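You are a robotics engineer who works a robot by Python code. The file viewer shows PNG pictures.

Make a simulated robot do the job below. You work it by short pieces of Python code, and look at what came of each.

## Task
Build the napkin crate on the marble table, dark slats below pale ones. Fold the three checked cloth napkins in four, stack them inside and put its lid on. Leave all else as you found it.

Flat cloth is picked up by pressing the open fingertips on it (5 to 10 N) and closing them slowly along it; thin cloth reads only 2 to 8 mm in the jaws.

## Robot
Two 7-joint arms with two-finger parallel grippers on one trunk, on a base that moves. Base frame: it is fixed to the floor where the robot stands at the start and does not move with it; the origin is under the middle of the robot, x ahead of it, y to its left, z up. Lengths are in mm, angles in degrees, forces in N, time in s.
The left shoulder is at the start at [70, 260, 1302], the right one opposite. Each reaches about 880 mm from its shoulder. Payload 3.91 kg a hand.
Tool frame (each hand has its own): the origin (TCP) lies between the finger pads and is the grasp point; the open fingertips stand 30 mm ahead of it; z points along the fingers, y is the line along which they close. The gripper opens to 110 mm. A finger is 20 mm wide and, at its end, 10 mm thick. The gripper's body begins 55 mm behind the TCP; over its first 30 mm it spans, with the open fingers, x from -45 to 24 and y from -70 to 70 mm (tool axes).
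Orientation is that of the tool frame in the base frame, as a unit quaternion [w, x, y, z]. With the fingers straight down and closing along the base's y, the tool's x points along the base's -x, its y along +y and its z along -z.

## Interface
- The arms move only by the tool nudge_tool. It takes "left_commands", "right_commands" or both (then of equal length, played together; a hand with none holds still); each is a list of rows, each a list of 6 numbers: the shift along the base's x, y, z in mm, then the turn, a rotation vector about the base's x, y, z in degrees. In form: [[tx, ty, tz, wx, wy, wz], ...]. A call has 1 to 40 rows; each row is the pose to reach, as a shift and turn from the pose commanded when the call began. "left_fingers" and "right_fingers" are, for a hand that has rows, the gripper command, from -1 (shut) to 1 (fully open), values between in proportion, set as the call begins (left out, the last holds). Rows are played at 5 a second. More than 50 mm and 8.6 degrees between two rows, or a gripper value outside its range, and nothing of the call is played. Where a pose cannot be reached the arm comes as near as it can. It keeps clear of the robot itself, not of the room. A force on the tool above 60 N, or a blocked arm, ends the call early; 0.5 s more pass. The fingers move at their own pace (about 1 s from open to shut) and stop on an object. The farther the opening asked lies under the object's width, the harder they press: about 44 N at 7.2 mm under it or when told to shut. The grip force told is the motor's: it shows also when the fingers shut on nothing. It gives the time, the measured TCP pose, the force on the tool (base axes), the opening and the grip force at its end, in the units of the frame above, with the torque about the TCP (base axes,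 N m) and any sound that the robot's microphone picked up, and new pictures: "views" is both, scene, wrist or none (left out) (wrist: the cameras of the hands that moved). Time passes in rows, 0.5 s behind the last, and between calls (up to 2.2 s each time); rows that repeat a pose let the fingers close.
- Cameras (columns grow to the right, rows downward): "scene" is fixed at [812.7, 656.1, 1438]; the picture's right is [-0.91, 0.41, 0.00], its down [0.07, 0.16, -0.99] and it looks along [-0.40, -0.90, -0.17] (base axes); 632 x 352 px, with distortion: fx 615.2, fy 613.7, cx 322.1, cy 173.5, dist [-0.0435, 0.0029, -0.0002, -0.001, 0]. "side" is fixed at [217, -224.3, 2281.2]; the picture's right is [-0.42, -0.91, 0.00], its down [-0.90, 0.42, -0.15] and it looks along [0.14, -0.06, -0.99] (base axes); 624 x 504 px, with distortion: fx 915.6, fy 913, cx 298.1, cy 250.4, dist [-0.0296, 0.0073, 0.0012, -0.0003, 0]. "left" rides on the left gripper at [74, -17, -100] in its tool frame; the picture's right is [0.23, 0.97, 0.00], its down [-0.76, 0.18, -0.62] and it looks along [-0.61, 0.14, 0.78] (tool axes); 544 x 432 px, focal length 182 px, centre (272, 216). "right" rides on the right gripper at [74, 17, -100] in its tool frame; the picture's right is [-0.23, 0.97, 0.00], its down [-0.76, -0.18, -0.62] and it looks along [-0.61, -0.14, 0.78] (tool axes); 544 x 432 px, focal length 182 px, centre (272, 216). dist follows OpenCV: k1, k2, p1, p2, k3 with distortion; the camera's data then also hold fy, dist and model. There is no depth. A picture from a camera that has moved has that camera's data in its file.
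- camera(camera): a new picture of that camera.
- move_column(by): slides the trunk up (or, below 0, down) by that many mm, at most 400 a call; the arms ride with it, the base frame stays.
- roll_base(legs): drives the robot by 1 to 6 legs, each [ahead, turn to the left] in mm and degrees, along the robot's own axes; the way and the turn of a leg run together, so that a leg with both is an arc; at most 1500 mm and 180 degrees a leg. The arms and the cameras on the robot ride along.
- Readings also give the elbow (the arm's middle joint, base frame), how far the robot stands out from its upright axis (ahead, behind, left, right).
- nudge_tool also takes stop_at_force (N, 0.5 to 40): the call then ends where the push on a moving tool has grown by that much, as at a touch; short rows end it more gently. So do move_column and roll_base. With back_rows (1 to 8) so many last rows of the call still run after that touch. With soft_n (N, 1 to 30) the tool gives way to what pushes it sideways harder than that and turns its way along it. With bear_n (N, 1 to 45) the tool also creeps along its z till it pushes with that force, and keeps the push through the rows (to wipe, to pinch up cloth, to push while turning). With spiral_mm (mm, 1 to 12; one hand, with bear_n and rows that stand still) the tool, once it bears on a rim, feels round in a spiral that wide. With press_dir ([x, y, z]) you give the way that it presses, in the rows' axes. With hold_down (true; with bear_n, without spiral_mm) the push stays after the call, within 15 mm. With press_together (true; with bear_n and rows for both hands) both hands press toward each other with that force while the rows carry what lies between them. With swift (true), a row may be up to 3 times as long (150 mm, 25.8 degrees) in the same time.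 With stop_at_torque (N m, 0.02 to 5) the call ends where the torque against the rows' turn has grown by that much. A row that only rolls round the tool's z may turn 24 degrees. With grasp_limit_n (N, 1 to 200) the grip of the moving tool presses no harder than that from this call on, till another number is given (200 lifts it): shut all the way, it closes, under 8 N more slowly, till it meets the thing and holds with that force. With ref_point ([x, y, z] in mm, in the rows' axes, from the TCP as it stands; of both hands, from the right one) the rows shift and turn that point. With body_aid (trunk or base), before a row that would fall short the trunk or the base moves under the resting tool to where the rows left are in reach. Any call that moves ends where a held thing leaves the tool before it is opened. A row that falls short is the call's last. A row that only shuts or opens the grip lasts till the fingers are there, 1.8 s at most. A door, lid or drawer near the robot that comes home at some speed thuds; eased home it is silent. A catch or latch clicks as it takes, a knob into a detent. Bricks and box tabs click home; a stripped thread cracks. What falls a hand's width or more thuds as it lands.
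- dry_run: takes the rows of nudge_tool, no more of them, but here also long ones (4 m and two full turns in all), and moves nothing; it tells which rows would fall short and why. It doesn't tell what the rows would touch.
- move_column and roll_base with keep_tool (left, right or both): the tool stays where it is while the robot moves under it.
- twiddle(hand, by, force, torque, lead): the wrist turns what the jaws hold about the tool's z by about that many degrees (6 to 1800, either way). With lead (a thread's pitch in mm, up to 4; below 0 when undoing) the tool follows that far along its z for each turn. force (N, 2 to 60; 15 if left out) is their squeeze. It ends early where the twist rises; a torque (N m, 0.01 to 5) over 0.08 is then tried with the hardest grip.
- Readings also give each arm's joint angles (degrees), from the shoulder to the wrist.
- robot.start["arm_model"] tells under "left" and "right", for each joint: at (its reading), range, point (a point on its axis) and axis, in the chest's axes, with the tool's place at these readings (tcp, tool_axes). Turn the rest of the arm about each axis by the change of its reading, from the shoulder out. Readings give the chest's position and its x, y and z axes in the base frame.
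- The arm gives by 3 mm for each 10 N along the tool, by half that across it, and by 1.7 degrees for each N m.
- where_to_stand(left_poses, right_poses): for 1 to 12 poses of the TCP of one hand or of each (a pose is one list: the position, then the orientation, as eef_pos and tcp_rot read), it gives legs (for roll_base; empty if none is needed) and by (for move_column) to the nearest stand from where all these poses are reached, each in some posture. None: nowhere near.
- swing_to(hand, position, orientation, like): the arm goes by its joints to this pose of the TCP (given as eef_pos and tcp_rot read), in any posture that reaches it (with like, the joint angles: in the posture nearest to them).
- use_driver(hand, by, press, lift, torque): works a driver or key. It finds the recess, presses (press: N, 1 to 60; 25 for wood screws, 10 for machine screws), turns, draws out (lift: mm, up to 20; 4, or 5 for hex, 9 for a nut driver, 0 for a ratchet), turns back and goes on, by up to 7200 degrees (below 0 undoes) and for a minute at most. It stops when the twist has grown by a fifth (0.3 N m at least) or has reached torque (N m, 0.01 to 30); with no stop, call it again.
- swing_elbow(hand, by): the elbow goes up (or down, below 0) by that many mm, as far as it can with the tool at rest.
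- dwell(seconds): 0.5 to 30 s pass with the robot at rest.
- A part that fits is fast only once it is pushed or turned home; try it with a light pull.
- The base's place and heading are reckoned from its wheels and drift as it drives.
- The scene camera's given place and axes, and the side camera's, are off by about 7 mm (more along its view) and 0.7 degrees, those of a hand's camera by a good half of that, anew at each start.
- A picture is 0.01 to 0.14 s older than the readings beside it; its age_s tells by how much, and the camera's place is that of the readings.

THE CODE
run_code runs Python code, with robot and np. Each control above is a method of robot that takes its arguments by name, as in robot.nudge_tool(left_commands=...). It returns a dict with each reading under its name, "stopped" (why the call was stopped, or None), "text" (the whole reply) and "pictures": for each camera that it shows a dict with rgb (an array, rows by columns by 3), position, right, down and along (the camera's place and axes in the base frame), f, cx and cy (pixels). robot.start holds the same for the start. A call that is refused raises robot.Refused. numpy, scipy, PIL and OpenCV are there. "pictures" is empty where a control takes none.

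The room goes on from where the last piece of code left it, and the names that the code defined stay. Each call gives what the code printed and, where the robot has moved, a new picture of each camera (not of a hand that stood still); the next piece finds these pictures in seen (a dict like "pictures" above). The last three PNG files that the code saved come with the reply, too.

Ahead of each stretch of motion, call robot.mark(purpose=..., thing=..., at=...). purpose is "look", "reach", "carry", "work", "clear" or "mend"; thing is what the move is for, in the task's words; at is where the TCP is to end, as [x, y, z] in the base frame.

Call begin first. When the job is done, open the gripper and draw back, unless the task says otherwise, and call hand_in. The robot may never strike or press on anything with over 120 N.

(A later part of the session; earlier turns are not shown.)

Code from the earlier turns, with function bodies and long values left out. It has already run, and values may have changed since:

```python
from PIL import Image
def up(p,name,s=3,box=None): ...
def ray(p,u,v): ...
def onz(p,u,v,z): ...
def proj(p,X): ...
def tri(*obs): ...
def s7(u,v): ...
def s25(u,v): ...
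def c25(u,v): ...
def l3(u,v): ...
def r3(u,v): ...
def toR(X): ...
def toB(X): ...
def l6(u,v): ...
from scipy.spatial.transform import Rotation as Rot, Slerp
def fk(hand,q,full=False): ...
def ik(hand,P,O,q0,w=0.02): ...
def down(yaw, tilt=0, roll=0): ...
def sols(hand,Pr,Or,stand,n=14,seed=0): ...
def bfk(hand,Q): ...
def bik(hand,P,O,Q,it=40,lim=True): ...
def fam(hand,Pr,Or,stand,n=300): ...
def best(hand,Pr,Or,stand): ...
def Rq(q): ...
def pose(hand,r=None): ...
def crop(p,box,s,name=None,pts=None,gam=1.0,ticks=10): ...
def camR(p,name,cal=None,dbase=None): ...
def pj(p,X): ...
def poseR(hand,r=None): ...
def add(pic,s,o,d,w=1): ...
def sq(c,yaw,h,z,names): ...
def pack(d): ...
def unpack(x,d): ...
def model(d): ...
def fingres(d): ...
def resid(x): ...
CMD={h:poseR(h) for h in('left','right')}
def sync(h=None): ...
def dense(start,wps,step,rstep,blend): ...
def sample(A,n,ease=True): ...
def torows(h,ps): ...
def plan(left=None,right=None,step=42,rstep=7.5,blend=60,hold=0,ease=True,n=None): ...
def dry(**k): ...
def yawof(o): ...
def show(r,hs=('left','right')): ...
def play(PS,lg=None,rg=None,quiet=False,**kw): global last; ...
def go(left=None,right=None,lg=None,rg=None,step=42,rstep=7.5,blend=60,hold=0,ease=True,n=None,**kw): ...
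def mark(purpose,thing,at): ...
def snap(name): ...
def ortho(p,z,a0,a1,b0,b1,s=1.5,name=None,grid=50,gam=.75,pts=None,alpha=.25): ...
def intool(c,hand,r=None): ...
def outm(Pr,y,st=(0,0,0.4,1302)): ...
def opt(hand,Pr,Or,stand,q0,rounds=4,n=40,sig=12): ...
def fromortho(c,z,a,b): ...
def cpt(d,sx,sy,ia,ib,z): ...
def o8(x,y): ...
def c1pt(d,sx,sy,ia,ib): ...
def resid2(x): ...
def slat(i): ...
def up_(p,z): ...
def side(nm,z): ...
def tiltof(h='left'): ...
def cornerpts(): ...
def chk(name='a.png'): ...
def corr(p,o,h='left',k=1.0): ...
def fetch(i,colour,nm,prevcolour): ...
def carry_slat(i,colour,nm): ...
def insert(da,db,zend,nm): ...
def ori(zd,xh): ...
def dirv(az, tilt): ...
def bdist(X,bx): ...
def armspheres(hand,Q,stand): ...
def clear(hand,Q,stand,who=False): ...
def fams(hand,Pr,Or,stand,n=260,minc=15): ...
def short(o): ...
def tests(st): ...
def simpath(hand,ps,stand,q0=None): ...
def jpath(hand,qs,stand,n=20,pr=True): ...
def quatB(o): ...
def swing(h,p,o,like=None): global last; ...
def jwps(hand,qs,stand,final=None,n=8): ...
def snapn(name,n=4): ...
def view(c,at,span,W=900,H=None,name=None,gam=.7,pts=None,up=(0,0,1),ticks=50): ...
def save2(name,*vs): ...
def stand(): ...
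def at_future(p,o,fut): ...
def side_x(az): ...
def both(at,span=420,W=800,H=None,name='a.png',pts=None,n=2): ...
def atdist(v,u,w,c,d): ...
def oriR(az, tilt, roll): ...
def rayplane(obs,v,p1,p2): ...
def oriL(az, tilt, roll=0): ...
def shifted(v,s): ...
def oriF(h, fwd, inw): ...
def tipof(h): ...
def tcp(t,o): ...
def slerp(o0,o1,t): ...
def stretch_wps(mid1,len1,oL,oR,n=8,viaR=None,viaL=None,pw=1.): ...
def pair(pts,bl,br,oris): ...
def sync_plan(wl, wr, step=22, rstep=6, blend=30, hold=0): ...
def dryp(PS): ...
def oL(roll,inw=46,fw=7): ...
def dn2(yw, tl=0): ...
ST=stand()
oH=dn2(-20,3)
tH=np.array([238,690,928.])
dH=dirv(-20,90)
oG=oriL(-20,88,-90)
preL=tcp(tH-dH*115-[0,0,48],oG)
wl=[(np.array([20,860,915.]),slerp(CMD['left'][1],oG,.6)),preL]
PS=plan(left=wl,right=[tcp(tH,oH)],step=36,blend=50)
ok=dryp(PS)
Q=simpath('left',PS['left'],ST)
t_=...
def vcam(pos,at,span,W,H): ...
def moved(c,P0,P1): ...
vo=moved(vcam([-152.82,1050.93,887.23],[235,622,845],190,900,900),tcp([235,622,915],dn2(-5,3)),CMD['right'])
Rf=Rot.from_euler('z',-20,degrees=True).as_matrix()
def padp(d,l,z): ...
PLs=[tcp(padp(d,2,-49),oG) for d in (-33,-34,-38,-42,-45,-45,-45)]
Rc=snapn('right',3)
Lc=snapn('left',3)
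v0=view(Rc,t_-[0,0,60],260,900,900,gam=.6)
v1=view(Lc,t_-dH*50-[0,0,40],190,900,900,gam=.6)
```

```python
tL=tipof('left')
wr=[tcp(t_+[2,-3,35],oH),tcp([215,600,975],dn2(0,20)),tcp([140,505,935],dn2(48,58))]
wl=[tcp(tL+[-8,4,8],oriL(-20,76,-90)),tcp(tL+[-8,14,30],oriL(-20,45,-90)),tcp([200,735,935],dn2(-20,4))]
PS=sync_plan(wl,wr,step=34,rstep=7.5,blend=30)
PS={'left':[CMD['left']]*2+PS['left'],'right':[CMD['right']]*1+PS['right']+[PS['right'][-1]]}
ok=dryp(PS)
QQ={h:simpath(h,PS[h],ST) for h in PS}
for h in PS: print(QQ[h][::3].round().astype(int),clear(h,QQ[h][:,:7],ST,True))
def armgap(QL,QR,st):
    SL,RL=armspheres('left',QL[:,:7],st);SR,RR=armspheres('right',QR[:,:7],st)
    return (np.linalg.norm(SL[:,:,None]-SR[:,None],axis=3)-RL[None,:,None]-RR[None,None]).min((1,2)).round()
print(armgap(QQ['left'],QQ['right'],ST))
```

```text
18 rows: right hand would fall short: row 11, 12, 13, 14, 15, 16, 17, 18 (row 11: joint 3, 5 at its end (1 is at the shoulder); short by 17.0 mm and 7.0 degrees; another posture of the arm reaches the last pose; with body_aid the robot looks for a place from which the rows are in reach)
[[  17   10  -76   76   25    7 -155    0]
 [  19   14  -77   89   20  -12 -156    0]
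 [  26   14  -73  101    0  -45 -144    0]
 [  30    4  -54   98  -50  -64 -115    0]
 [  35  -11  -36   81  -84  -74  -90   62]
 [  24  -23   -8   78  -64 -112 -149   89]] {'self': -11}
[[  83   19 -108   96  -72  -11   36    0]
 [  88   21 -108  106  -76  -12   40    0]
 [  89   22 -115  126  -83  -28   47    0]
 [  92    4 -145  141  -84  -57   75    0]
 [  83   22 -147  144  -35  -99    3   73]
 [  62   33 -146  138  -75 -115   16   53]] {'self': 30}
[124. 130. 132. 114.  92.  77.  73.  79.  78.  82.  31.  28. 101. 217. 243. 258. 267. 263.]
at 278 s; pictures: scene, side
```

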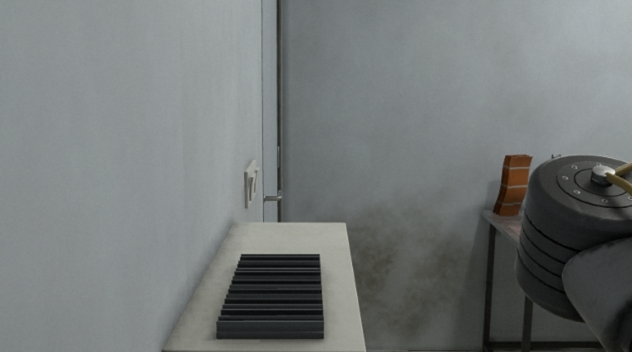

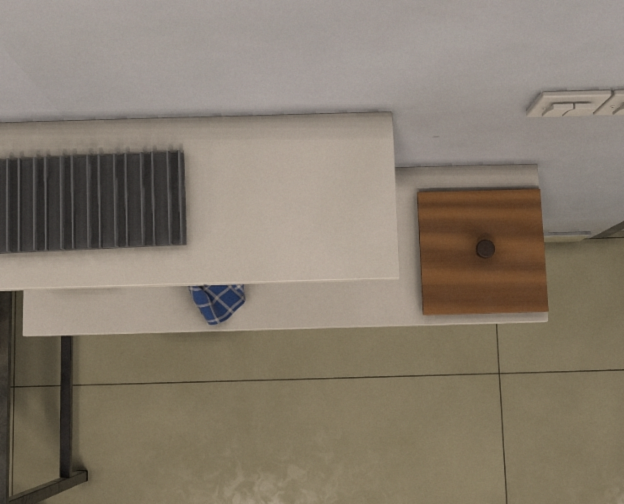

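```python
for tp,az,tl in [([215,740,925],-20,4),([190,790,925],-10,4),([190,790,925],-10,12),([230,780,925],0,10)]:
    print(tp,az,tl,[short(fams('left',*tcp(tp,dn2(az,tl)),(-271.4,587,h_,1359),n=120)) for h_ in (28.5,-10,-45)])
for tp,az,tl in [([260,480,920],80,50),([260,480,920],60,50),([280,500,920],60,40),([260,500,900],70,45)]:
    print(tp,az,tl,fams('right',*tcp(tp,dn2(az,tl)),ST,n=150))
for tp,az,tl in [([260,480,920],95,30),([260,480,900],95,45),([240,480,980],95,30)]:
    print(tp,az,tl,fams('right',*tcp(tp,down(az,tl)),ST,n=150))
```

```text
[215, 740, 925] -20 4 ['OUT8(q7 -65) DN2(q7 154)', 'OUT23(q7 -22)', 'OUT7(q7 -23) DN5(q7 -22) IN7(q7 -31)']
[190, 790, 925] -10 4 ['OUT15(q7 -46) DN3(q7 157)', 'OUT20(q7 -15) IN0(q7 4)', 'OUT5(q7 -25) DN5(q7 -29) IN5(q7 -25)']
[190, 790, 925] -10 12 ['OUT20(q7 -43) DN7(q7 142)', 'OUT19(q7 -13) IN0(q7 1)', 'OUT2(q7 -36) DN2(q7 -41) IN2(q7 -39)']
[230, 780, 925] 0 10 ['OUT13(q7 -44) DN6(q7 162)', 'OUT22(q7 -6)', 'OUT7(q7 -13) DN7(q7 -16) IN7(q7 -22)']
[260, 480, 920] 80 50 {'DN': (33, array([ -13,   61,   -9,  111,  -39,    0, -138]), array([  60,   96, 1171]), 142), 'IN': (32, array([  16,   77,  -60,  112,  -11,    3, -130]), array([ 127,   95, 1255]), 142)}
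[260, 480, 920] 60 50 {'OUT': (0, array([ 168,  109,  147,  120,   -5,  -18, -126]), array([  78,   82, 1214]), 162), 'DN': (24, array([ -23,   44,    8,  120,  -43,  -20, -134]), array([ -25,  121, 1099]), 162), 'IN': (23, array([  57,   76, -122,  120,   22,  -19, -120]), array([ 166,  119, 1280]), 162)}
[280, 500, 920] 60 40 {'OUT': (0, array([  61,  -22,  124,  119,  -53, -114,   88]), array([ 127,  641, 1167]), 98), 'DN': (25, array([  -7,   48,   -2,  119,  -57,  -30, -118]), array([  47,  145, 1103]), 159), 'IN': (23, array([  24,   73,  -63,  120,  -18,  -26, -109]), array([ 144,  116, 1237]), 159)}
[260, 500, 900] 70 45 {'DN': (29, array([ -13,   50,   -3,  114,  -48,  -18, -134]), array([  30,  128, 1111]), 141), 'IN': (28, array([  59,   73, -116,  116,    7,  -14, -118]), array([ 181,  135, 1275]), 141)}
[260, 480, 920] 95 30 {'OUT': (9, array([ 91,  10, 137, 109,  75, -11,  84]), array([ 279,  494, 1345]), 85), 'DN': (32, array([ 34,  70, -58, 111, -50,  -5,  50]), array([ 167,  134, 1242]), 94), 'IN': (32, array([ 36,  71, -61, 112, -49,  -5,  51]), array([ 169,  134, 1246]), 94)}
[260, 480, 900] 95 45 {'OUT': (0, array([ 84,  23, 146,  97,  82,  -5,  79]), array([ 288,  408, 1298]), 84), 'DN': (41, array([ 11,  68, -38, 102, -41,   9,  36]), array([ 125,  117, 1205]), 99), 'IN': (40, array([ 32,  73, -70, 103, -26,  12,  41]), array([ 155,  120, 1248]), 101)}
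[240, 480, 980] 95 30 {'OUT': (7, array([100,   9, 133, 122,  76,  -7,  77]), array([ 276,  498, 1400]), 125), 'DN': (21, array([ 27,  72, -39, 122, -62,  -5,  59]), array([ 155,  120, 1249]), 126), 'IN': (21, array([ 42,  76, -61, 123, -54,  -4,  60]), array([ 166,  119, 1281]), 127)}
at 278 s; pictures: none, as the robot has not moved
```

```python
for tp,az,tl in [([290,690,925],-20,12),([290,690,925],-15,16),([270,740,935],-15,14),([255,780,925],-15,12),([250,820,925],-15,12)]:
    print(tp,az,tl,[short(fams('left',*tcp(tp,dn2(az,tl)),(-271.4,587,h_,1359),n=120)) for h_ in (28.5,-10,-44)])
print(fams('left',*tcp([255,780,925],dn2(-15,12)),ST));print(fams('left',*tcp([255,780,925],dn2(-15,12)),(-271.4,587,-44,1359)))
```

```text
[290, 690, 925] -20 12 ['--', 'OUT27(q7 -28) DN3(q7 168)', 'OUT16(q7 -25) DN14(q7 -25) IN16(q7 -14)']
[290, 690, 925] -15 16 ['OUT1(q7 -86) DN1(q7 -97)', 'OUT24(q7 -21) DN2(q7 151)', 'OUT14(q7 -18) DN4(q7 166) IN14(q7 -11)']
[270, 740, 935] -15 14 ['OUT9(q7 -73) DN4(q7 -88)', 'OUT24(q7 -23) DN2(q7 169)', 'OUT10(q7 -26) DN10(q7 -26) IN10(q7 -28)']
[255, 780, 925] -15 12 ['OUT14(q7 -68) DN3(q7 -117)', 'OUT26(q7 -28) DN2(q7 164) IN0(q7 2)', 'OUT11(q7 -36) DN11(q7 -36) IN11(q7 -37)']
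[250, 820, 925] -15 12 ['OUT19(q7 -65) DN5(q7 150)', 'OUT28(q7 -34) DN1(q7 156) IN2(q7 -6)', 'OUT12(q7 -47) DN12(q7 -46) IN12(q7 -45)']
{'OUT': (14, array([ 75,  -8, -94,  60, -69, -17, -68]), array([  19,  944, 1258]), 136), 'DN': (3, array([  43,  -20,  -17,   55,  -81,  -88, -117]), array([ -38,  856, 1121]), 66)}
{'OUT': (11, array([ 13,  94, -62, 133, -40, -37, -36]), array([ 234,  989, 1362]), 175), 'DN': (11, array([-53, 114, -22, 133,  -6, -37, -36]), array([ 297,  887, 1423]), 175), 'IN': (11, array([ 91,  28, 133, 133,  62, -37, -37]), array([ 330,  643, 1343]), 175)}
at 278 s; pictures: none, as the robot has not moved
```

```python
def camat(hand,P,O):
    c=snap(hand) if hand not in CAMS else CAMS[hand][0]
    if hand not in CAMS: CAMS[hand]=(c,poseR(hand))
    return moved(c,CAMS[hand][1],(P,O))
CAMS={}
tV=np.array([240,770,945.]);oV=dn2(-15,12)
for tp,az,tl in [([220,500,930],20,40),([200,520,930],15,45),([170,500,930],25,45),([200,500,950],30,40)]:
    c=camat('right',*tcp(tp,dn2(az,tl)));print(tp,az,tl,pj(c,np.array([tV+[-60,0,0],tV+[60,0,0],tV+[0,0,-110]])).round().tolist(),short(fams('right',*tcp(tp,dn2(az,tl)),ST,n=120)))
wr=[tcp(t_+[2,-3,32],dn2(-20,6)),tcp([230,600,960],dn2(0,22)),tcp([210,505,925],dn2(22,44))]
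wl=[tcp(tL+[-6,4,8],oriL(-20,78,-90)),tcp(tL+[8,28,36],oriL(-18,48,-90)),tcp(tV,oV)]
PS=sync_plan(wl,wr,step=34,rstep=7.5,blend=30)
PS={'left':[CMD['left']]*2+PS['left'],'right':[CMD['right']]*1+PS['right']+[PS['right'][-1]]}
ok=dryp(PS)
QQ={h:simpath(h,PS[h],ST) for h in PS}
for h in PS: print(QQ[h][::3].round().astype(int),clear(h,QQ[h][:,:7],ST,True))
print(armgap(QQ['left'],QQ['right'],ST))
```

```text
[220, 500, 930] 20 40 [[-18.0, 186.0], [2.0, 59.0], [111.0, 160.0]] DN7(q7 -158) IN7(q7 -20)
[200, 520, 930] 15 45 [[7.0, 191.0], [33.0, 74.0], [126.0, 170.0]] OUT0(q7 -17) DN6(q7 -44) IN7(q7 -35)
[170, 500, 930] 25 45 [[13.0, 114.0], [53.0, 6.0], [132.0, 124.0]] DN2(q7 166) IN3(q7 -8)
[200, 500, 950] 30 40 [[25.0, 126.0], [59.0, 14.0], [136.0, 125.0]] OUT1(q7 -136) DN2(q7 -123) IN1(q7 10)
14 rows: right hand would fall short: row 10, 11, 12, 13, 14 (row 10: joint 3, 5 at its end (1 is at the shoulder); short by 10.0 mm and 3.0 degrees; another posture of the arm reaches the last pose; with body_aid the robot looks for a place from which the rows are in reach)
[[  17   10  -76   76   25    7 -155    0]
 [  19   14  -77   89   20  -13 -156    0]
 [  27   14  -71  100   -2  -46 -142    0]
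 [  33   -1  -45   91  -65  -66 -108    0]
 [  39  -23   -4   60  -84 -100 -109   75]] {'self': 39}
[[  83   19 -108   96  -72  -11   36    0]
 [  87   20 -110  108  -77  -17   42    0]
 [  88   21 -118  125  -83  -34   47    0]
 [  87    2 -147  137  -84  -63   82   64]
 [  99  -14 -147  144    1  -95   26  399]] {'self': 17}
[124. 128. 126. 106.  87.  80.  86.  83.  92.  83.  82.  99.  30. 234.]
at 278 s; pictures: scene, side
```

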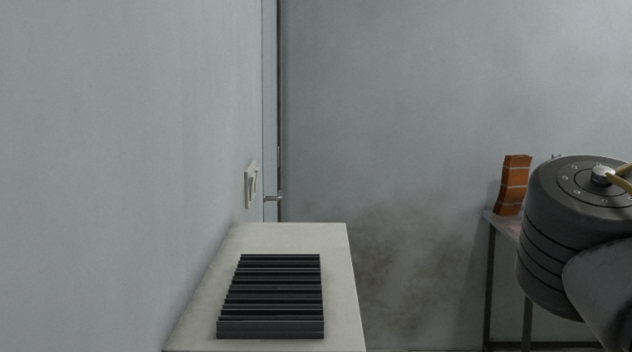

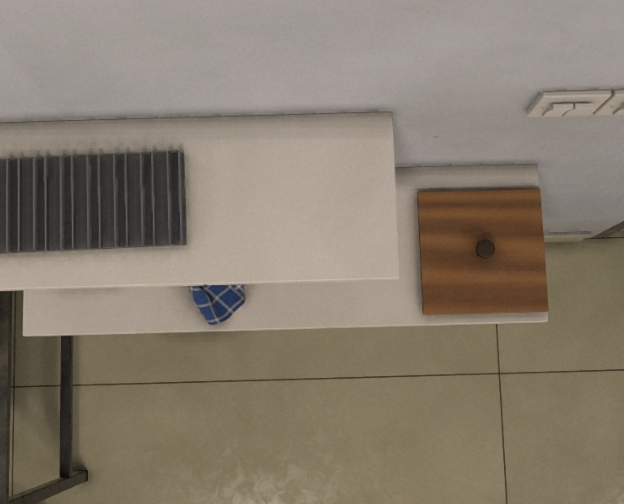

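```python
tR=[335,520,930];oRr=dn2(25,35)
c=camat('right',*tcp(tR,oRr));print(pj(c,np.array([tV+[-60,0,0],tV+[60,0,0],tV+[0,0,-110]])).round().tolist(),short(fams('right',*tcp(tR,oRr),ST,n=120)))
wr=[tcp(t_+[6,-4,30],dn2(-20,6)),tcp([300,600,955],dn2(0,20)),tcp(tR,oRr)]
PS=sync_plan(wl,wr,step=34,rstep=7.5,blend=30)
PS={'left':[CMD['left']]*2+PS['left'],'right':[CMD['right']]*1+PS['right']+[PS['right'][-1]]}
ok=dryp(PS)
QR=simpath('right',PS['right'],ST);print(QR[::3].round().astype(int),clear('right',QR[:,:7],ST,True))
def handgap(PS):
    V=lambda sg:np.array([[0,0,20],[0,0,-20],[0,0,-135],[-10,35,-75],[-10,-35,-75],[76,17*sg,-105],[0,0,-190]],float);Rr=np.array([22,28,42,38,38,24,58])
    return [int((np.linalg.norm((l[0]+V(-1)@l[1].T)[:,None]-(r[0]+V(1)@r[1].T)[None],axis=2)-Rr[:,None]-Rr[None]).min()) for l,r in zip(PS['left'],PS['right'])]
print(handgap(PS))
if ok and min(handgap(PS))>10:
    mark('carry','green napkin',tcp(tV,oV)[0])
    play(PS,rg=32)
    Rc=snapn('right',4);Lc=snapn('left',3)
    v0=view(Rc,tV-[0,0,45],240,900,900,gam=.6);v1=view(Lc,tV-[0,0,45],220,900,900,gam=.6);save2('a.png',v0,v1)
```

```text
[[-22.0, 284.0], [-11.0, 159.0], [106.0, 215.0]] OUT4(q7 0) DN25(q7 -60) IN25(q7 -57)
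14 rows: every row is in reach
[[  83   19 -108   96  -72  -11   36    0]
 [  88   21 -110  104  -76  -15   36    0]
 [  88   30 -116  112  -73  -30   22    0]
 [  85   43 -119  119  -58  -47   -7    0]
 [  79   57 -120  120  -31  -52  -46    0]] {}
[36, 46, 63, 75, 90, 106, 110, 117, 116, 123, 136, 148, 155, 155]
  > left joints allow a turn about the tool's z of: [140.0, -240.0]
  > right joints allow a turn about the tool's z of: [220.0, -130.0]
left t=282.1 p=[233.6 772.8 974. ] yaw=165.0 zax=[ 0.2  -0.05 -0.98] F=[-0.4  1.2 -0.8] M=[-0.15 -0.1  -0.05] gap=2.8 gf=26.8
    q=[ 66  -8 -74  63 -84 -34 -71] el=[   6.  942. 1218.] err=[-0.4  1.1 -0.3]
right t=282.1 p=[319.3 512.8 954.8] yaw=-155.0 zax=[ 0.53  0.24 -0.82] F=[-0.5 -0.3  0.6] M=[ 0.03 -0.02  0.  ] gap=31.8 gf=0.1
    q=[  82   56 -124  120  -29  -52  -45] el=[ 258.  239. 1308.] err=[-0.1  0.1  0.2]
at 283 s; pictures: scene, right, left, side, a.png
```

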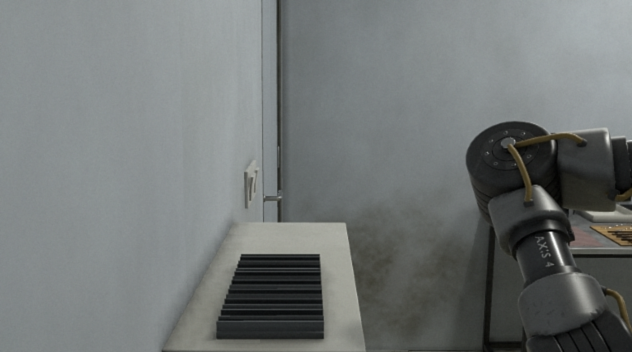

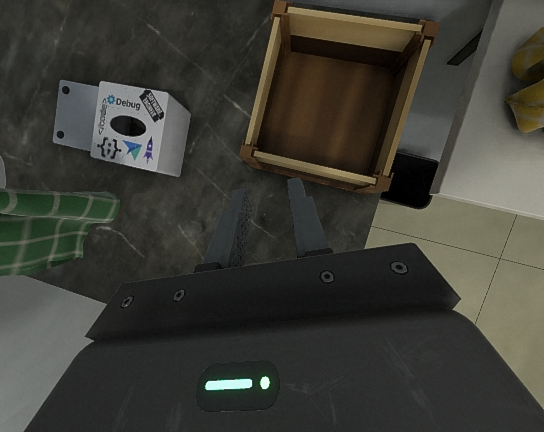

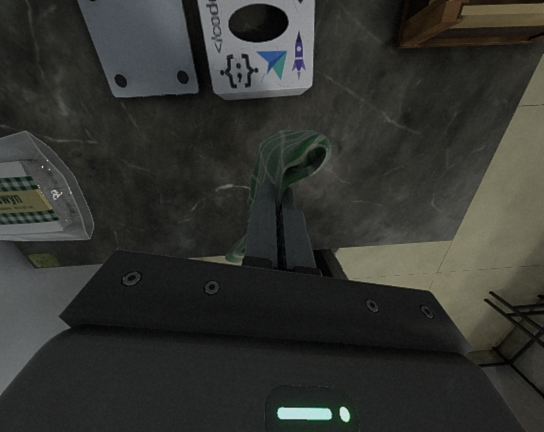

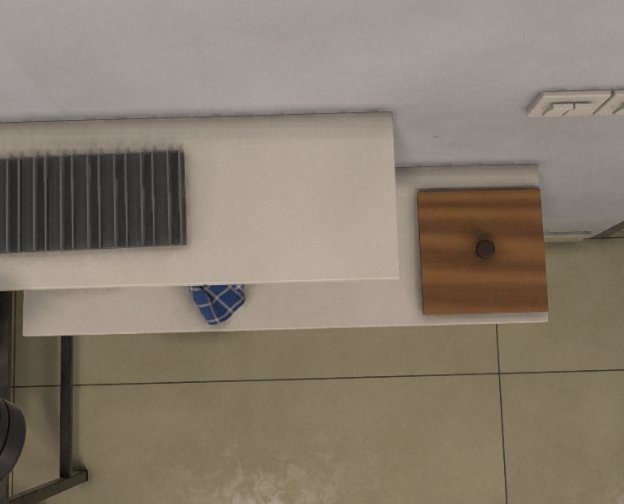

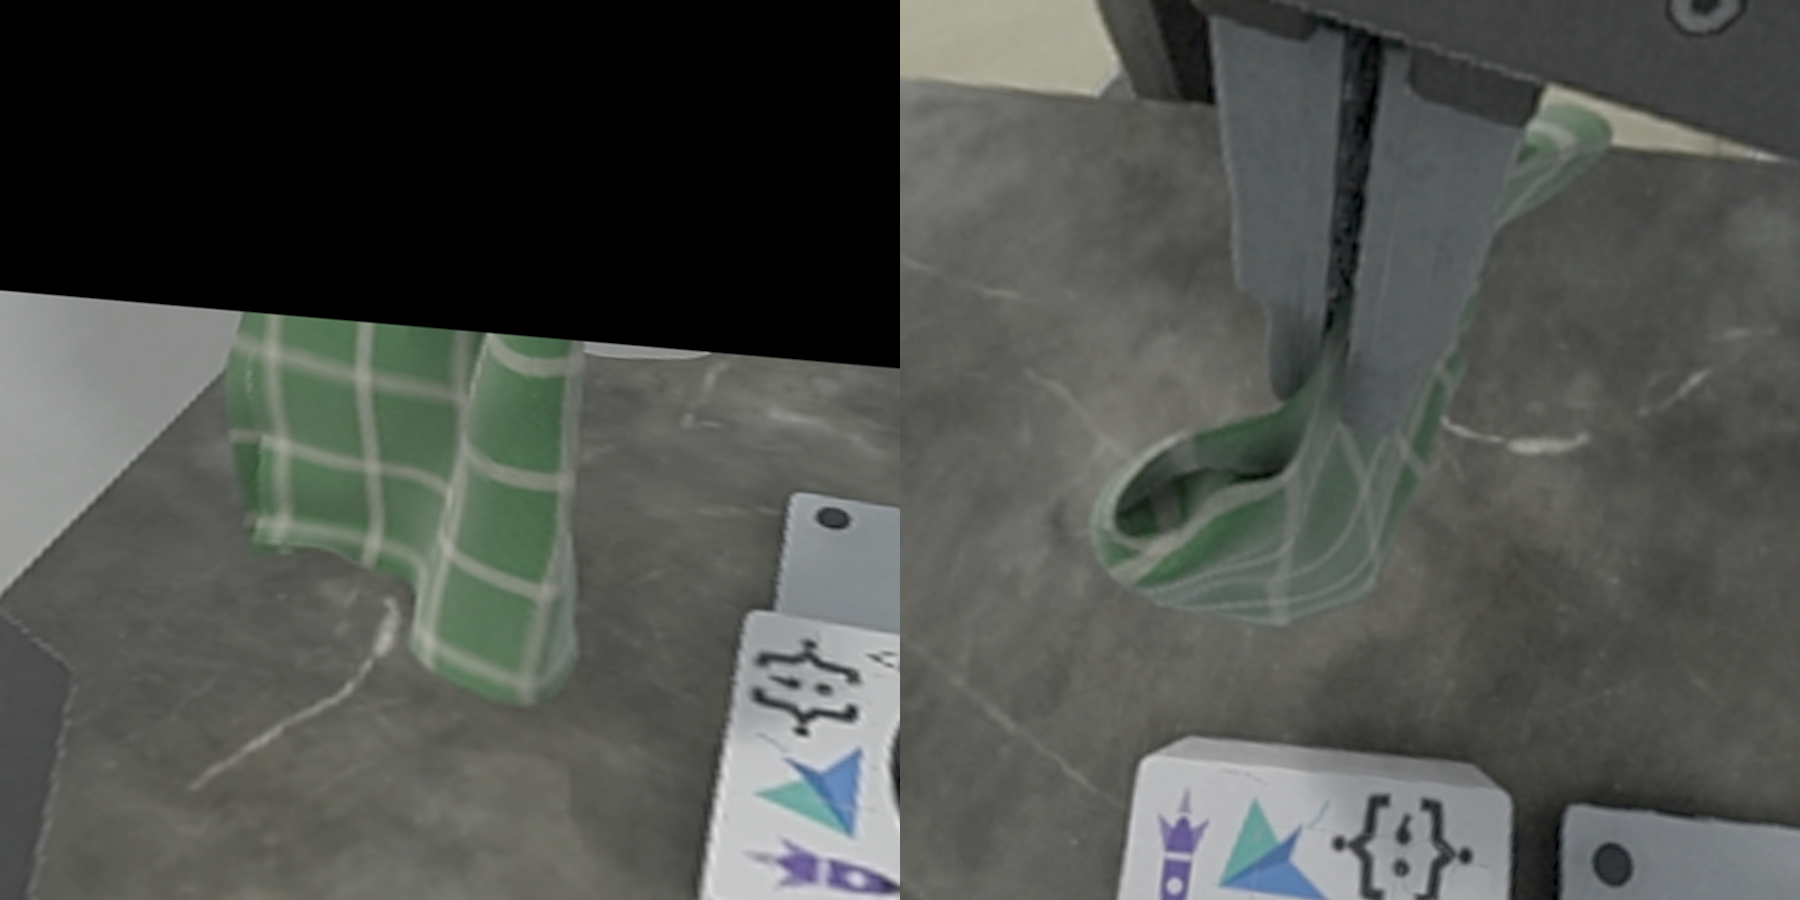

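```python
def oLay(side,tl=0,yw=0):  # camera far side; fingers lean toward -b by side (deg), ahead by tl
    return Rot.from_euler('z',yw,degrees=True).as_matrix()@Rot.from_euler('x',-side,degrees=True).as_matrix()@dn2(0,tl)
print(oLay(20)[:,2])
for h_ in (-25,-32,-39):
    st=(-271.4,587,h_,1359)
    print(h_,[short(fams('left',*tcp(t_2,oo),st,n=150)) for t_2,oo in (([471,450,945],oLay(10,2)),([471,440,875],oLay(18,2)),([471,527,779],oLay(20,2)),([240,770,945],oV))])
ortho(Rc,832.5,340,600,360,620,3,'o.png');
```

```text
[ 0.   -0.34 -0.94]
-25 ['OUT5(q7 -18) DN23(q7 -117)', 'DN17(q7 -149)', '--', 'OUT14(q7 -19) IN9(q7 -11)']
-32 ['OUT27(q7 -26) DN26(q7 -103) IN18(q7 82)', 'OUT30(q7 -29) DN30(q7 -117) IN11(q7 85)', '--', 'OUT10(q7 -20) DN3(q7 -19) IN10(q7 -22)']
-39 ['OUT29(q7 -19) DN14(q7 -102) IN19(q7 74)', 'OUT38(q7 -27) DN32(q7 -116) IN22(q7 79)', '--', 'OUT7(q7 -23) DN7(q7 -26) IN7(q7 -33)']
at 283 s; pictures: o.png
```

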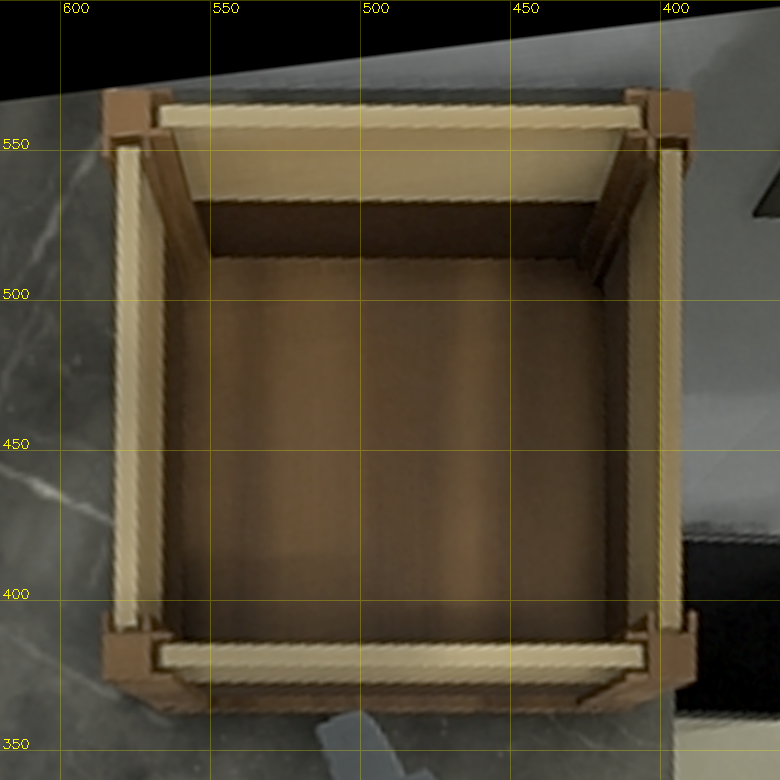

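```python
print(short(fams('left',*tcp([471,527,779],oLay(20,2)),(-271.4,587,-33,1359),n=150,minc=-50)))
mark('carry','green napkin',tcp(tV,oV)[0])
last=robot.roll_base(legs=[[0,-61.5]],keep_tool='left');sync();show(last);ST=stand();print(ST)
```

```text
OUT26(q7 -28) DN27(q7 -143) IN12(q7 131)
left t=292.0 p=[237.7 759.9 974. ] yaw=163.6 zax=[ 0.2  -0.06 -0.98] F=[ 0.9  0.5 -0.7] M=[-0.07  0.09 -0.03] gap=2.8 gf=26.4
    q=[ 55  76 -82 134 -72 -35 -20] el=[ 220. 1003. 1293.] err=[0. 0. 0.]
right t=292.0 p=[-68.8  27.3 954.7] yaw=142.1 zax=[ 0.45 -0.35 -0.82] F=[-1.   0.1  0.3] M=[ 0.01 -0.1   0.04] gap=31.8 gf=0.2
    q=[  81   56 -124  120  -29  -52  -45] el=[-341.  -43. 1307.] err=[0. 0. 0.]
(np.float64(-271.72549849175215), np.float64(587.12328643089), -34.373199153407036, np.float64(1358.9))
at 292 s; pictures: scene, right, left, side
```

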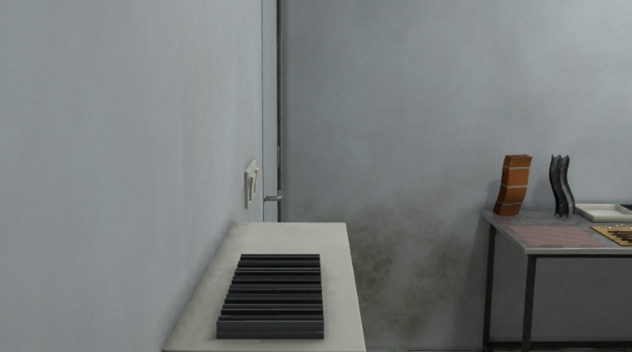

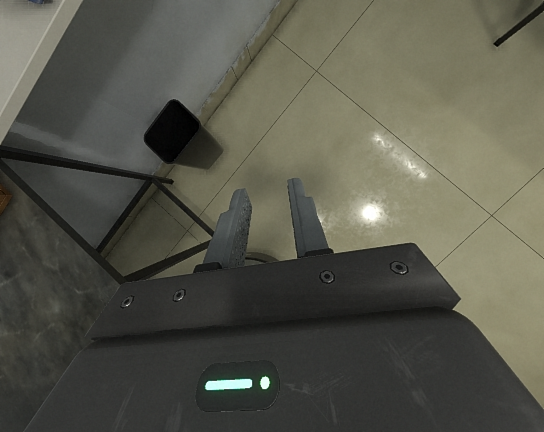

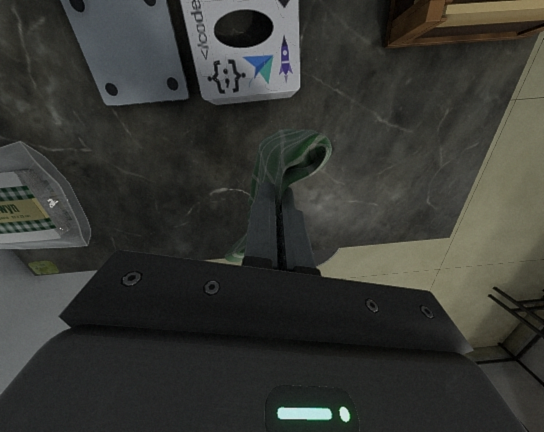

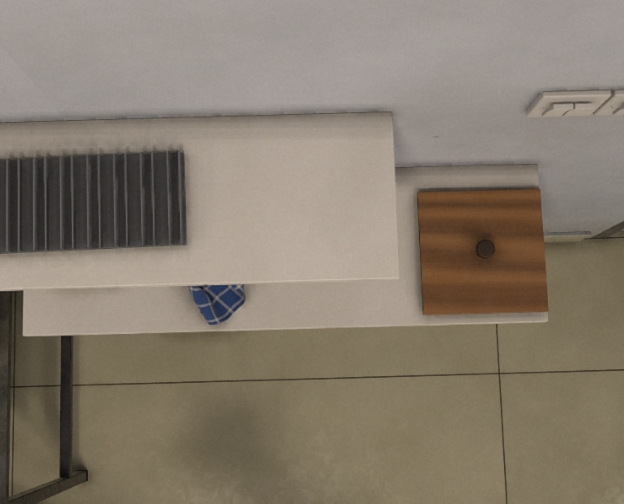

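```python
wl=[tcp([330,610,965],oLay(4,4,-8)),tcp([471,465,955],oLay(10,-3))]
PS=plan(left=wl,step=36,blend=70)
if dryp(PS):
    mark('carry','green napkin',wl[-1][0])
    play(PS)
    Lc=snapn('left',4)
    i1=ortho(Lc,832.5,340,600,360,620,3);v1=view(Lc,tipof('left')-[0,0,45],200,780,780,gam=.6)
    Image.fromarray(np.hstack([i1,v1['img']])).save('o.png');print(Lc['position'])
```

```text
12 rows: every row is in reach
  > left joints allow a turn about the tool's z of: [170.0, -230.0]
left t=295.5 p=[472.4 470.5 984.9] yaw=179.6 zax=[-0.05 -0.17 -0.98] F=[ 0.7  0.6 -0.8] M=[-0.07  0.09 -0.04] gap=2.8 gf=26.2
    q=[  82   20 -105   33  -68   19  -39] el=[ 289.  644. 1303.] err=[-0.2  0.3  0.4]
[ 549.81  504.79 1070.59]
at 296 s; pictures: scene, left, side, o.png
```

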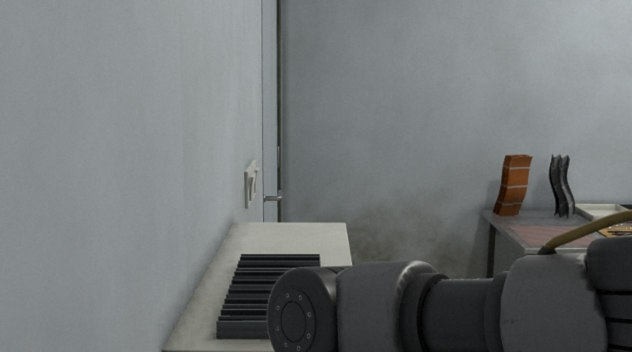

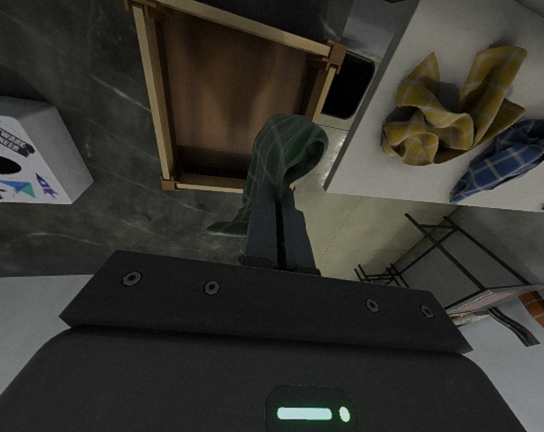

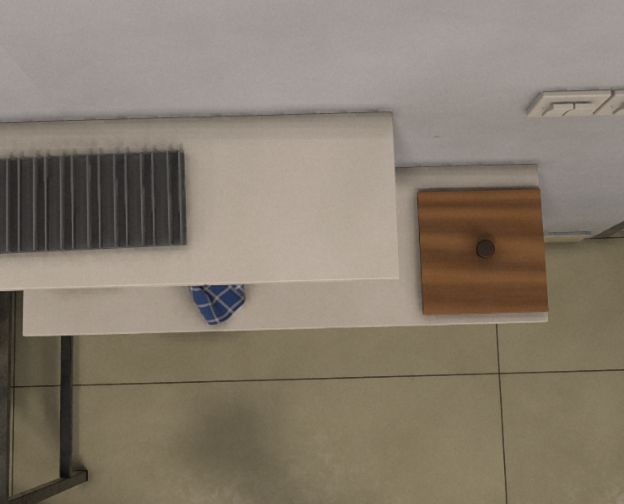

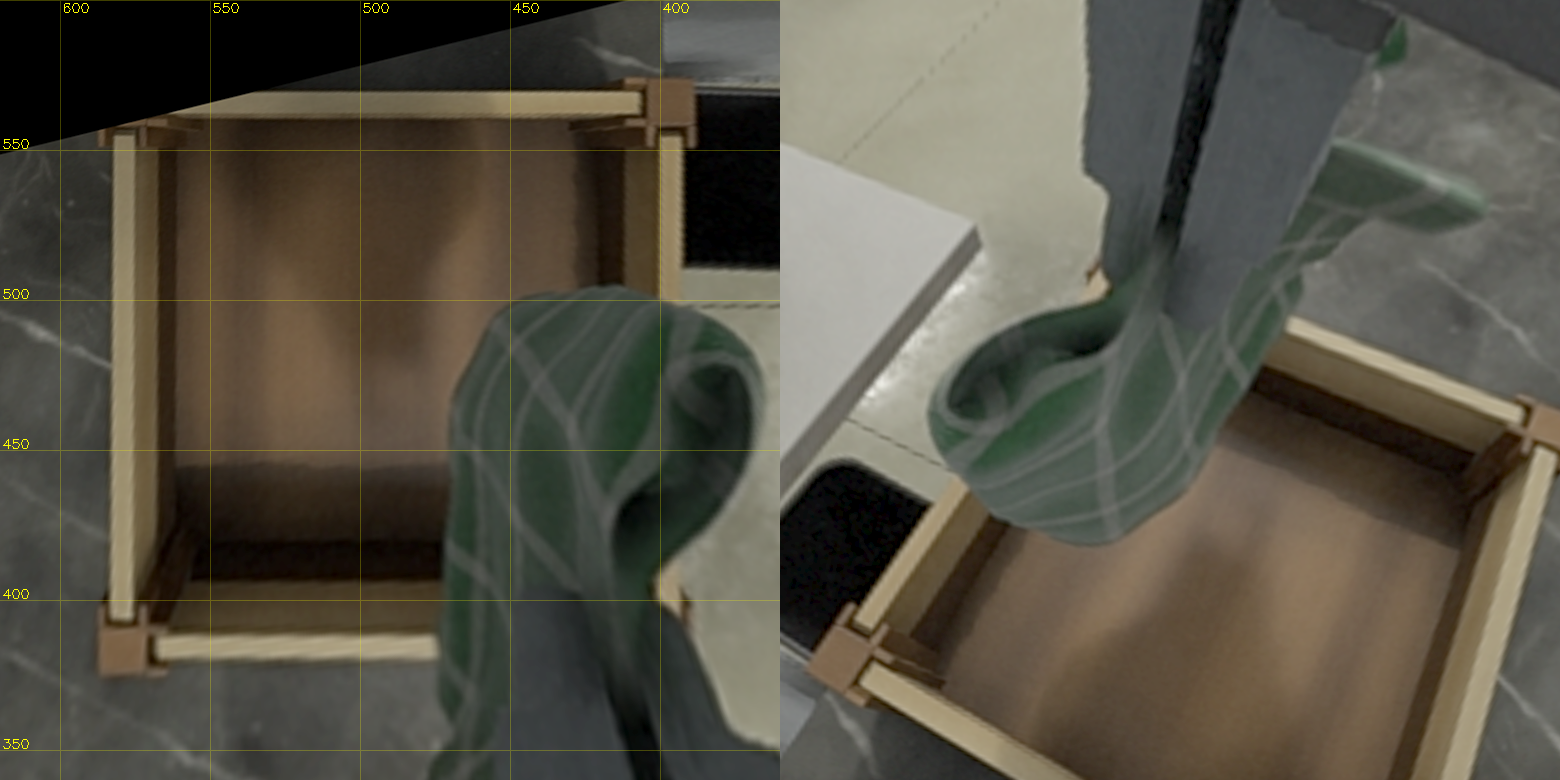

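```python
wl=[tcp([475,459,925],oLay(15,3,6)),tcp([476,455,884],oLay(20,8,10))]
mark('carry','green napkin',tcp([474,530,781],oLay(15))[0])
go(left=wl,step=24,rstep=5,blend=20)
Lc=snapn('left',4)
i1=ortho(Lc,771,340,600,360,620,3,gam=.55);v1=view(Lc,tipof('left')-[0,0,45],200,780,780,gam=.55)
Image.fromarray(np.hstack([i1,v1['img']])).save('o.png');print(Lc['position'])
```

```text
> left joints allow a turn about the tool's z of: [180.0, -360.0]
left t=297.6 p=[470.3 464.5 911.9] yaw=-170.0 zax=[ 0.19 -0.31 -0.93] F=[ 0.5  0.2 -0.9] M=[-0.04  0.05 -0.04] gap=2.4 gf=26.6
    q=[ 70  32 -92  56 -48  -6 -23] el=[ 293.  727. 1243.] err=[ 0.2  0.3 -0. ]
[ 519.49  527.45 1002.1 ]
at 298 s; pictures: scene, left, side, o.png
```

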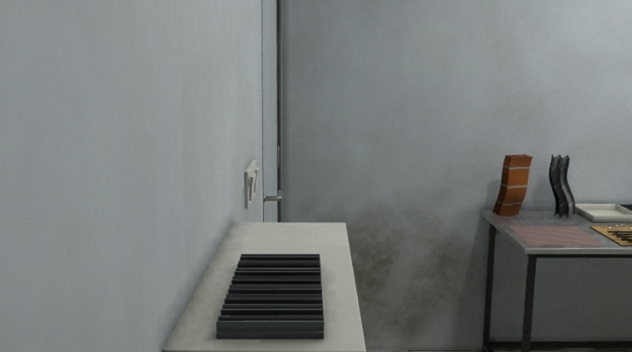

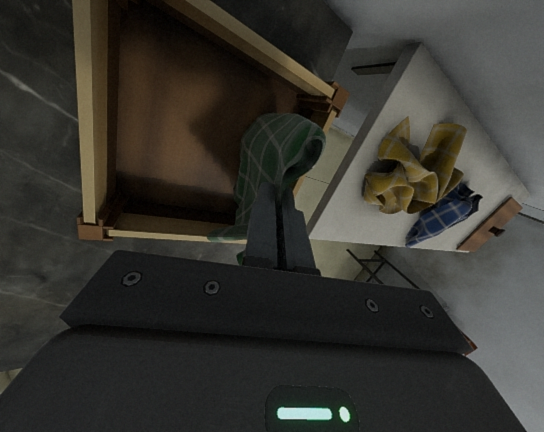

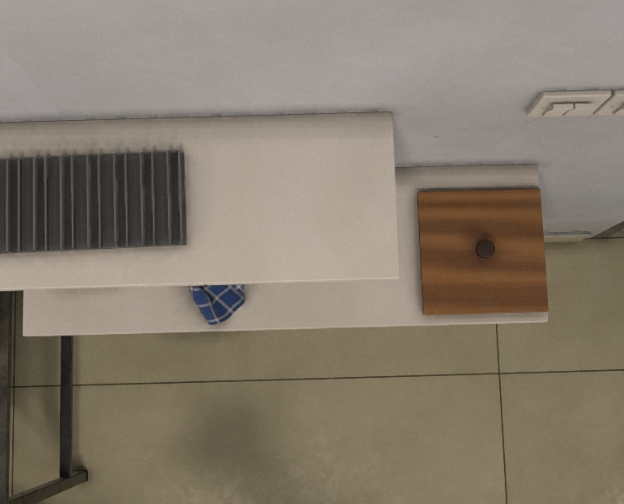

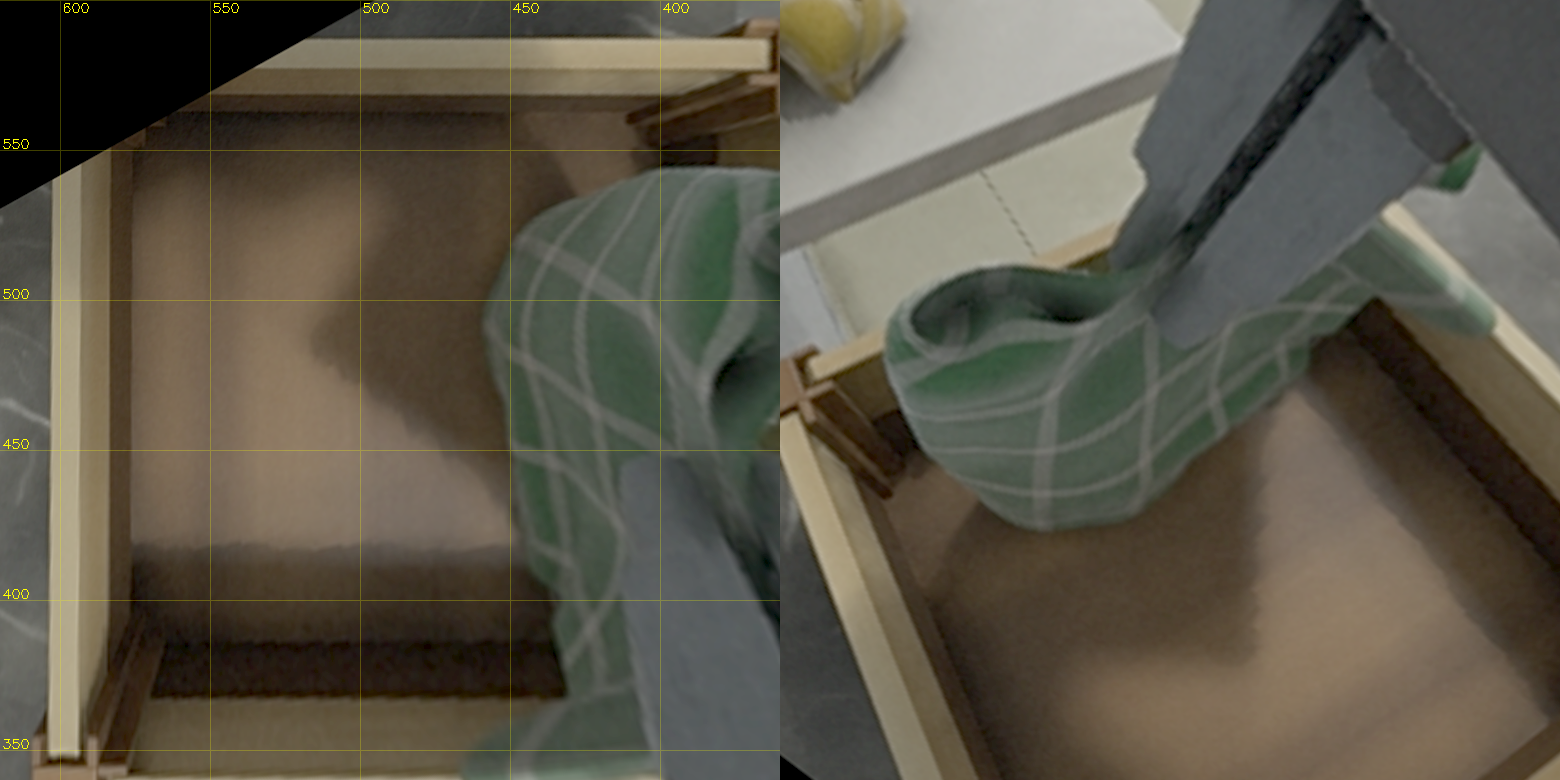

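```python
wl=[tcp([473,464,863],oLay(22,8,8)),tcp([472,490,828],oLay(22,6,4)),tcp([475,514,799],oLay(19,4,1)),tcp([479,530,783],oLay(16,2,0))]
PS=plan(left=wl,step=14,rstep=4,blend=15)
if dryp(PS):
    play(PS)
    Lc=snapn('left',4)
    i1=ortho(Lc,775,340,600,360,620,3,gam=.5);v1=view(Lc,[476,500,780],200,780,780,gam=.5)
    Image.fromarray(np.hstack([i1,v1['img']])).save('o.png');print(Lc['position'])
```

```text
11 rows: every row is in reach
  > left joints allow a turn about the tool's z of: [160.0, -210.0]
left t=300.7 p=[477.8 538.  812.1] yaw=179.8 zax=[ 0.03 -0.28 -0.96] F=[ 0.7 -0.   0.1] M=[-0.04  0.07 -0.02] gap=2.8 gf=26.8
    q=[  63   20 -110   18  -41   27  -42] el=[ 255.  665. 1183.] err=[-0.2 -0.3  0.3]
[547.37 583.41 899.38]
at 301 s; pictures: scene, left, side, o.png
```

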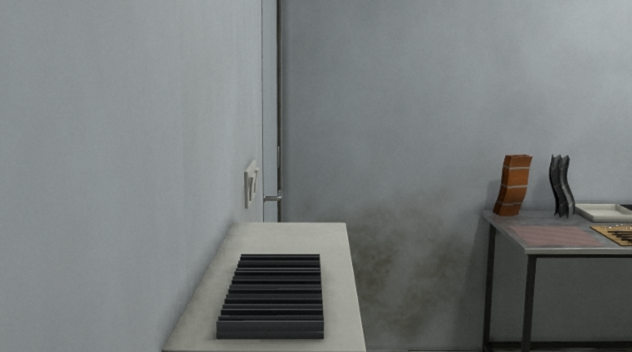

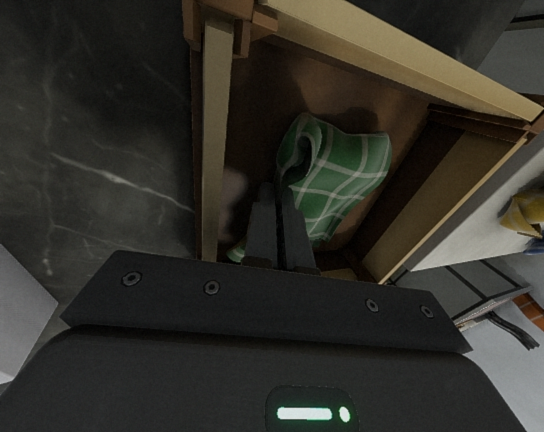

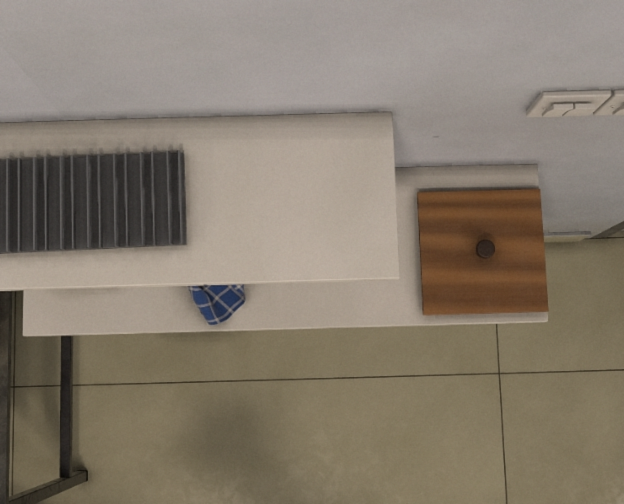

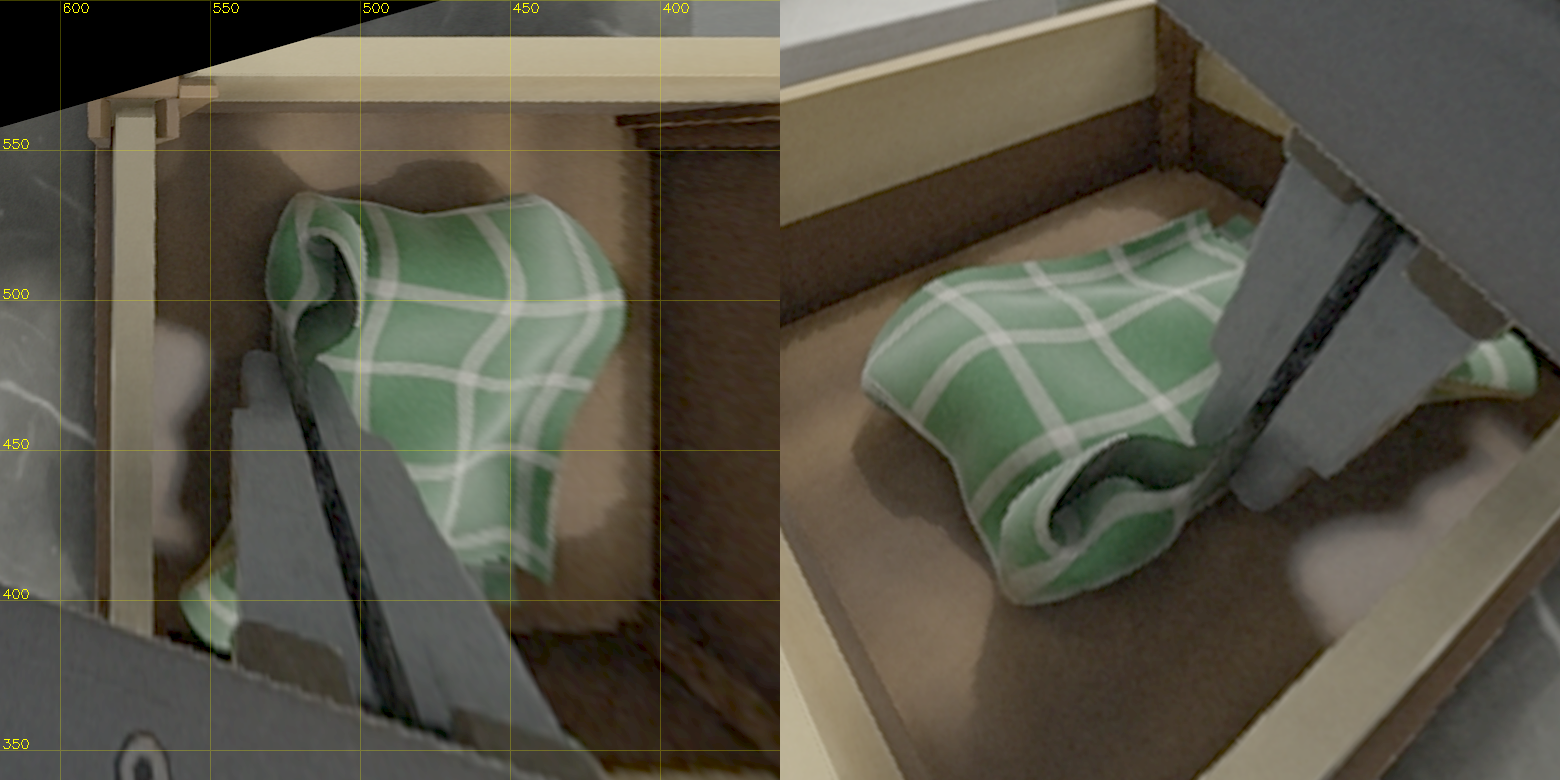

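```python
go(left=[tcp([479,539,783],oLay(9,2,0))],n=2,quiet=True)
mark('clear','green napkin',[470,520,940])
PLs=[tcp(p_,oLay(s_,3,0)) for p_,s_ in [([479,539,784],8),([479,540,789],8),([479,543,799],8),([479,547,812],8),([478,551,828],8),([474,552,850],8),([466,545,878],8),([456,530,903],8),([450,520,918],8)]]
play({'left':PLs},lg=13,grasp_limit_n=200)
Lc=snapn('left',4)
i1=ortho(Lc,778,340,600,360,620,3,gam=.5);v1=view(Lc,[476,500,780],200,780,780,gam=.5,up=(1,0,0))
Image.fromarray(np.hstack([i1,v1['img']])).save('o.png');print(Lc['position'])
```

```text
> left joints allow a turn about the tool's z of: [170.0, -220.0]
left t=303.8 p=[448.7 525.  947.7] yaw=-179.7 zax=[ 0.05 -0.14 -0.99] F=[ 0.7  1.  -0.8] M=[-0.14  0.08 -0.02] gap=12.6 gf=0.0
    q=[  80   35 -105   64  -59    3  -25] el=[ 307.  741. 1297.] err=[0.2 0.8 0. ]
[ 516.29  558.61 1041.6 ]
at 304 s; pictures: scene, left, side, o.png
```

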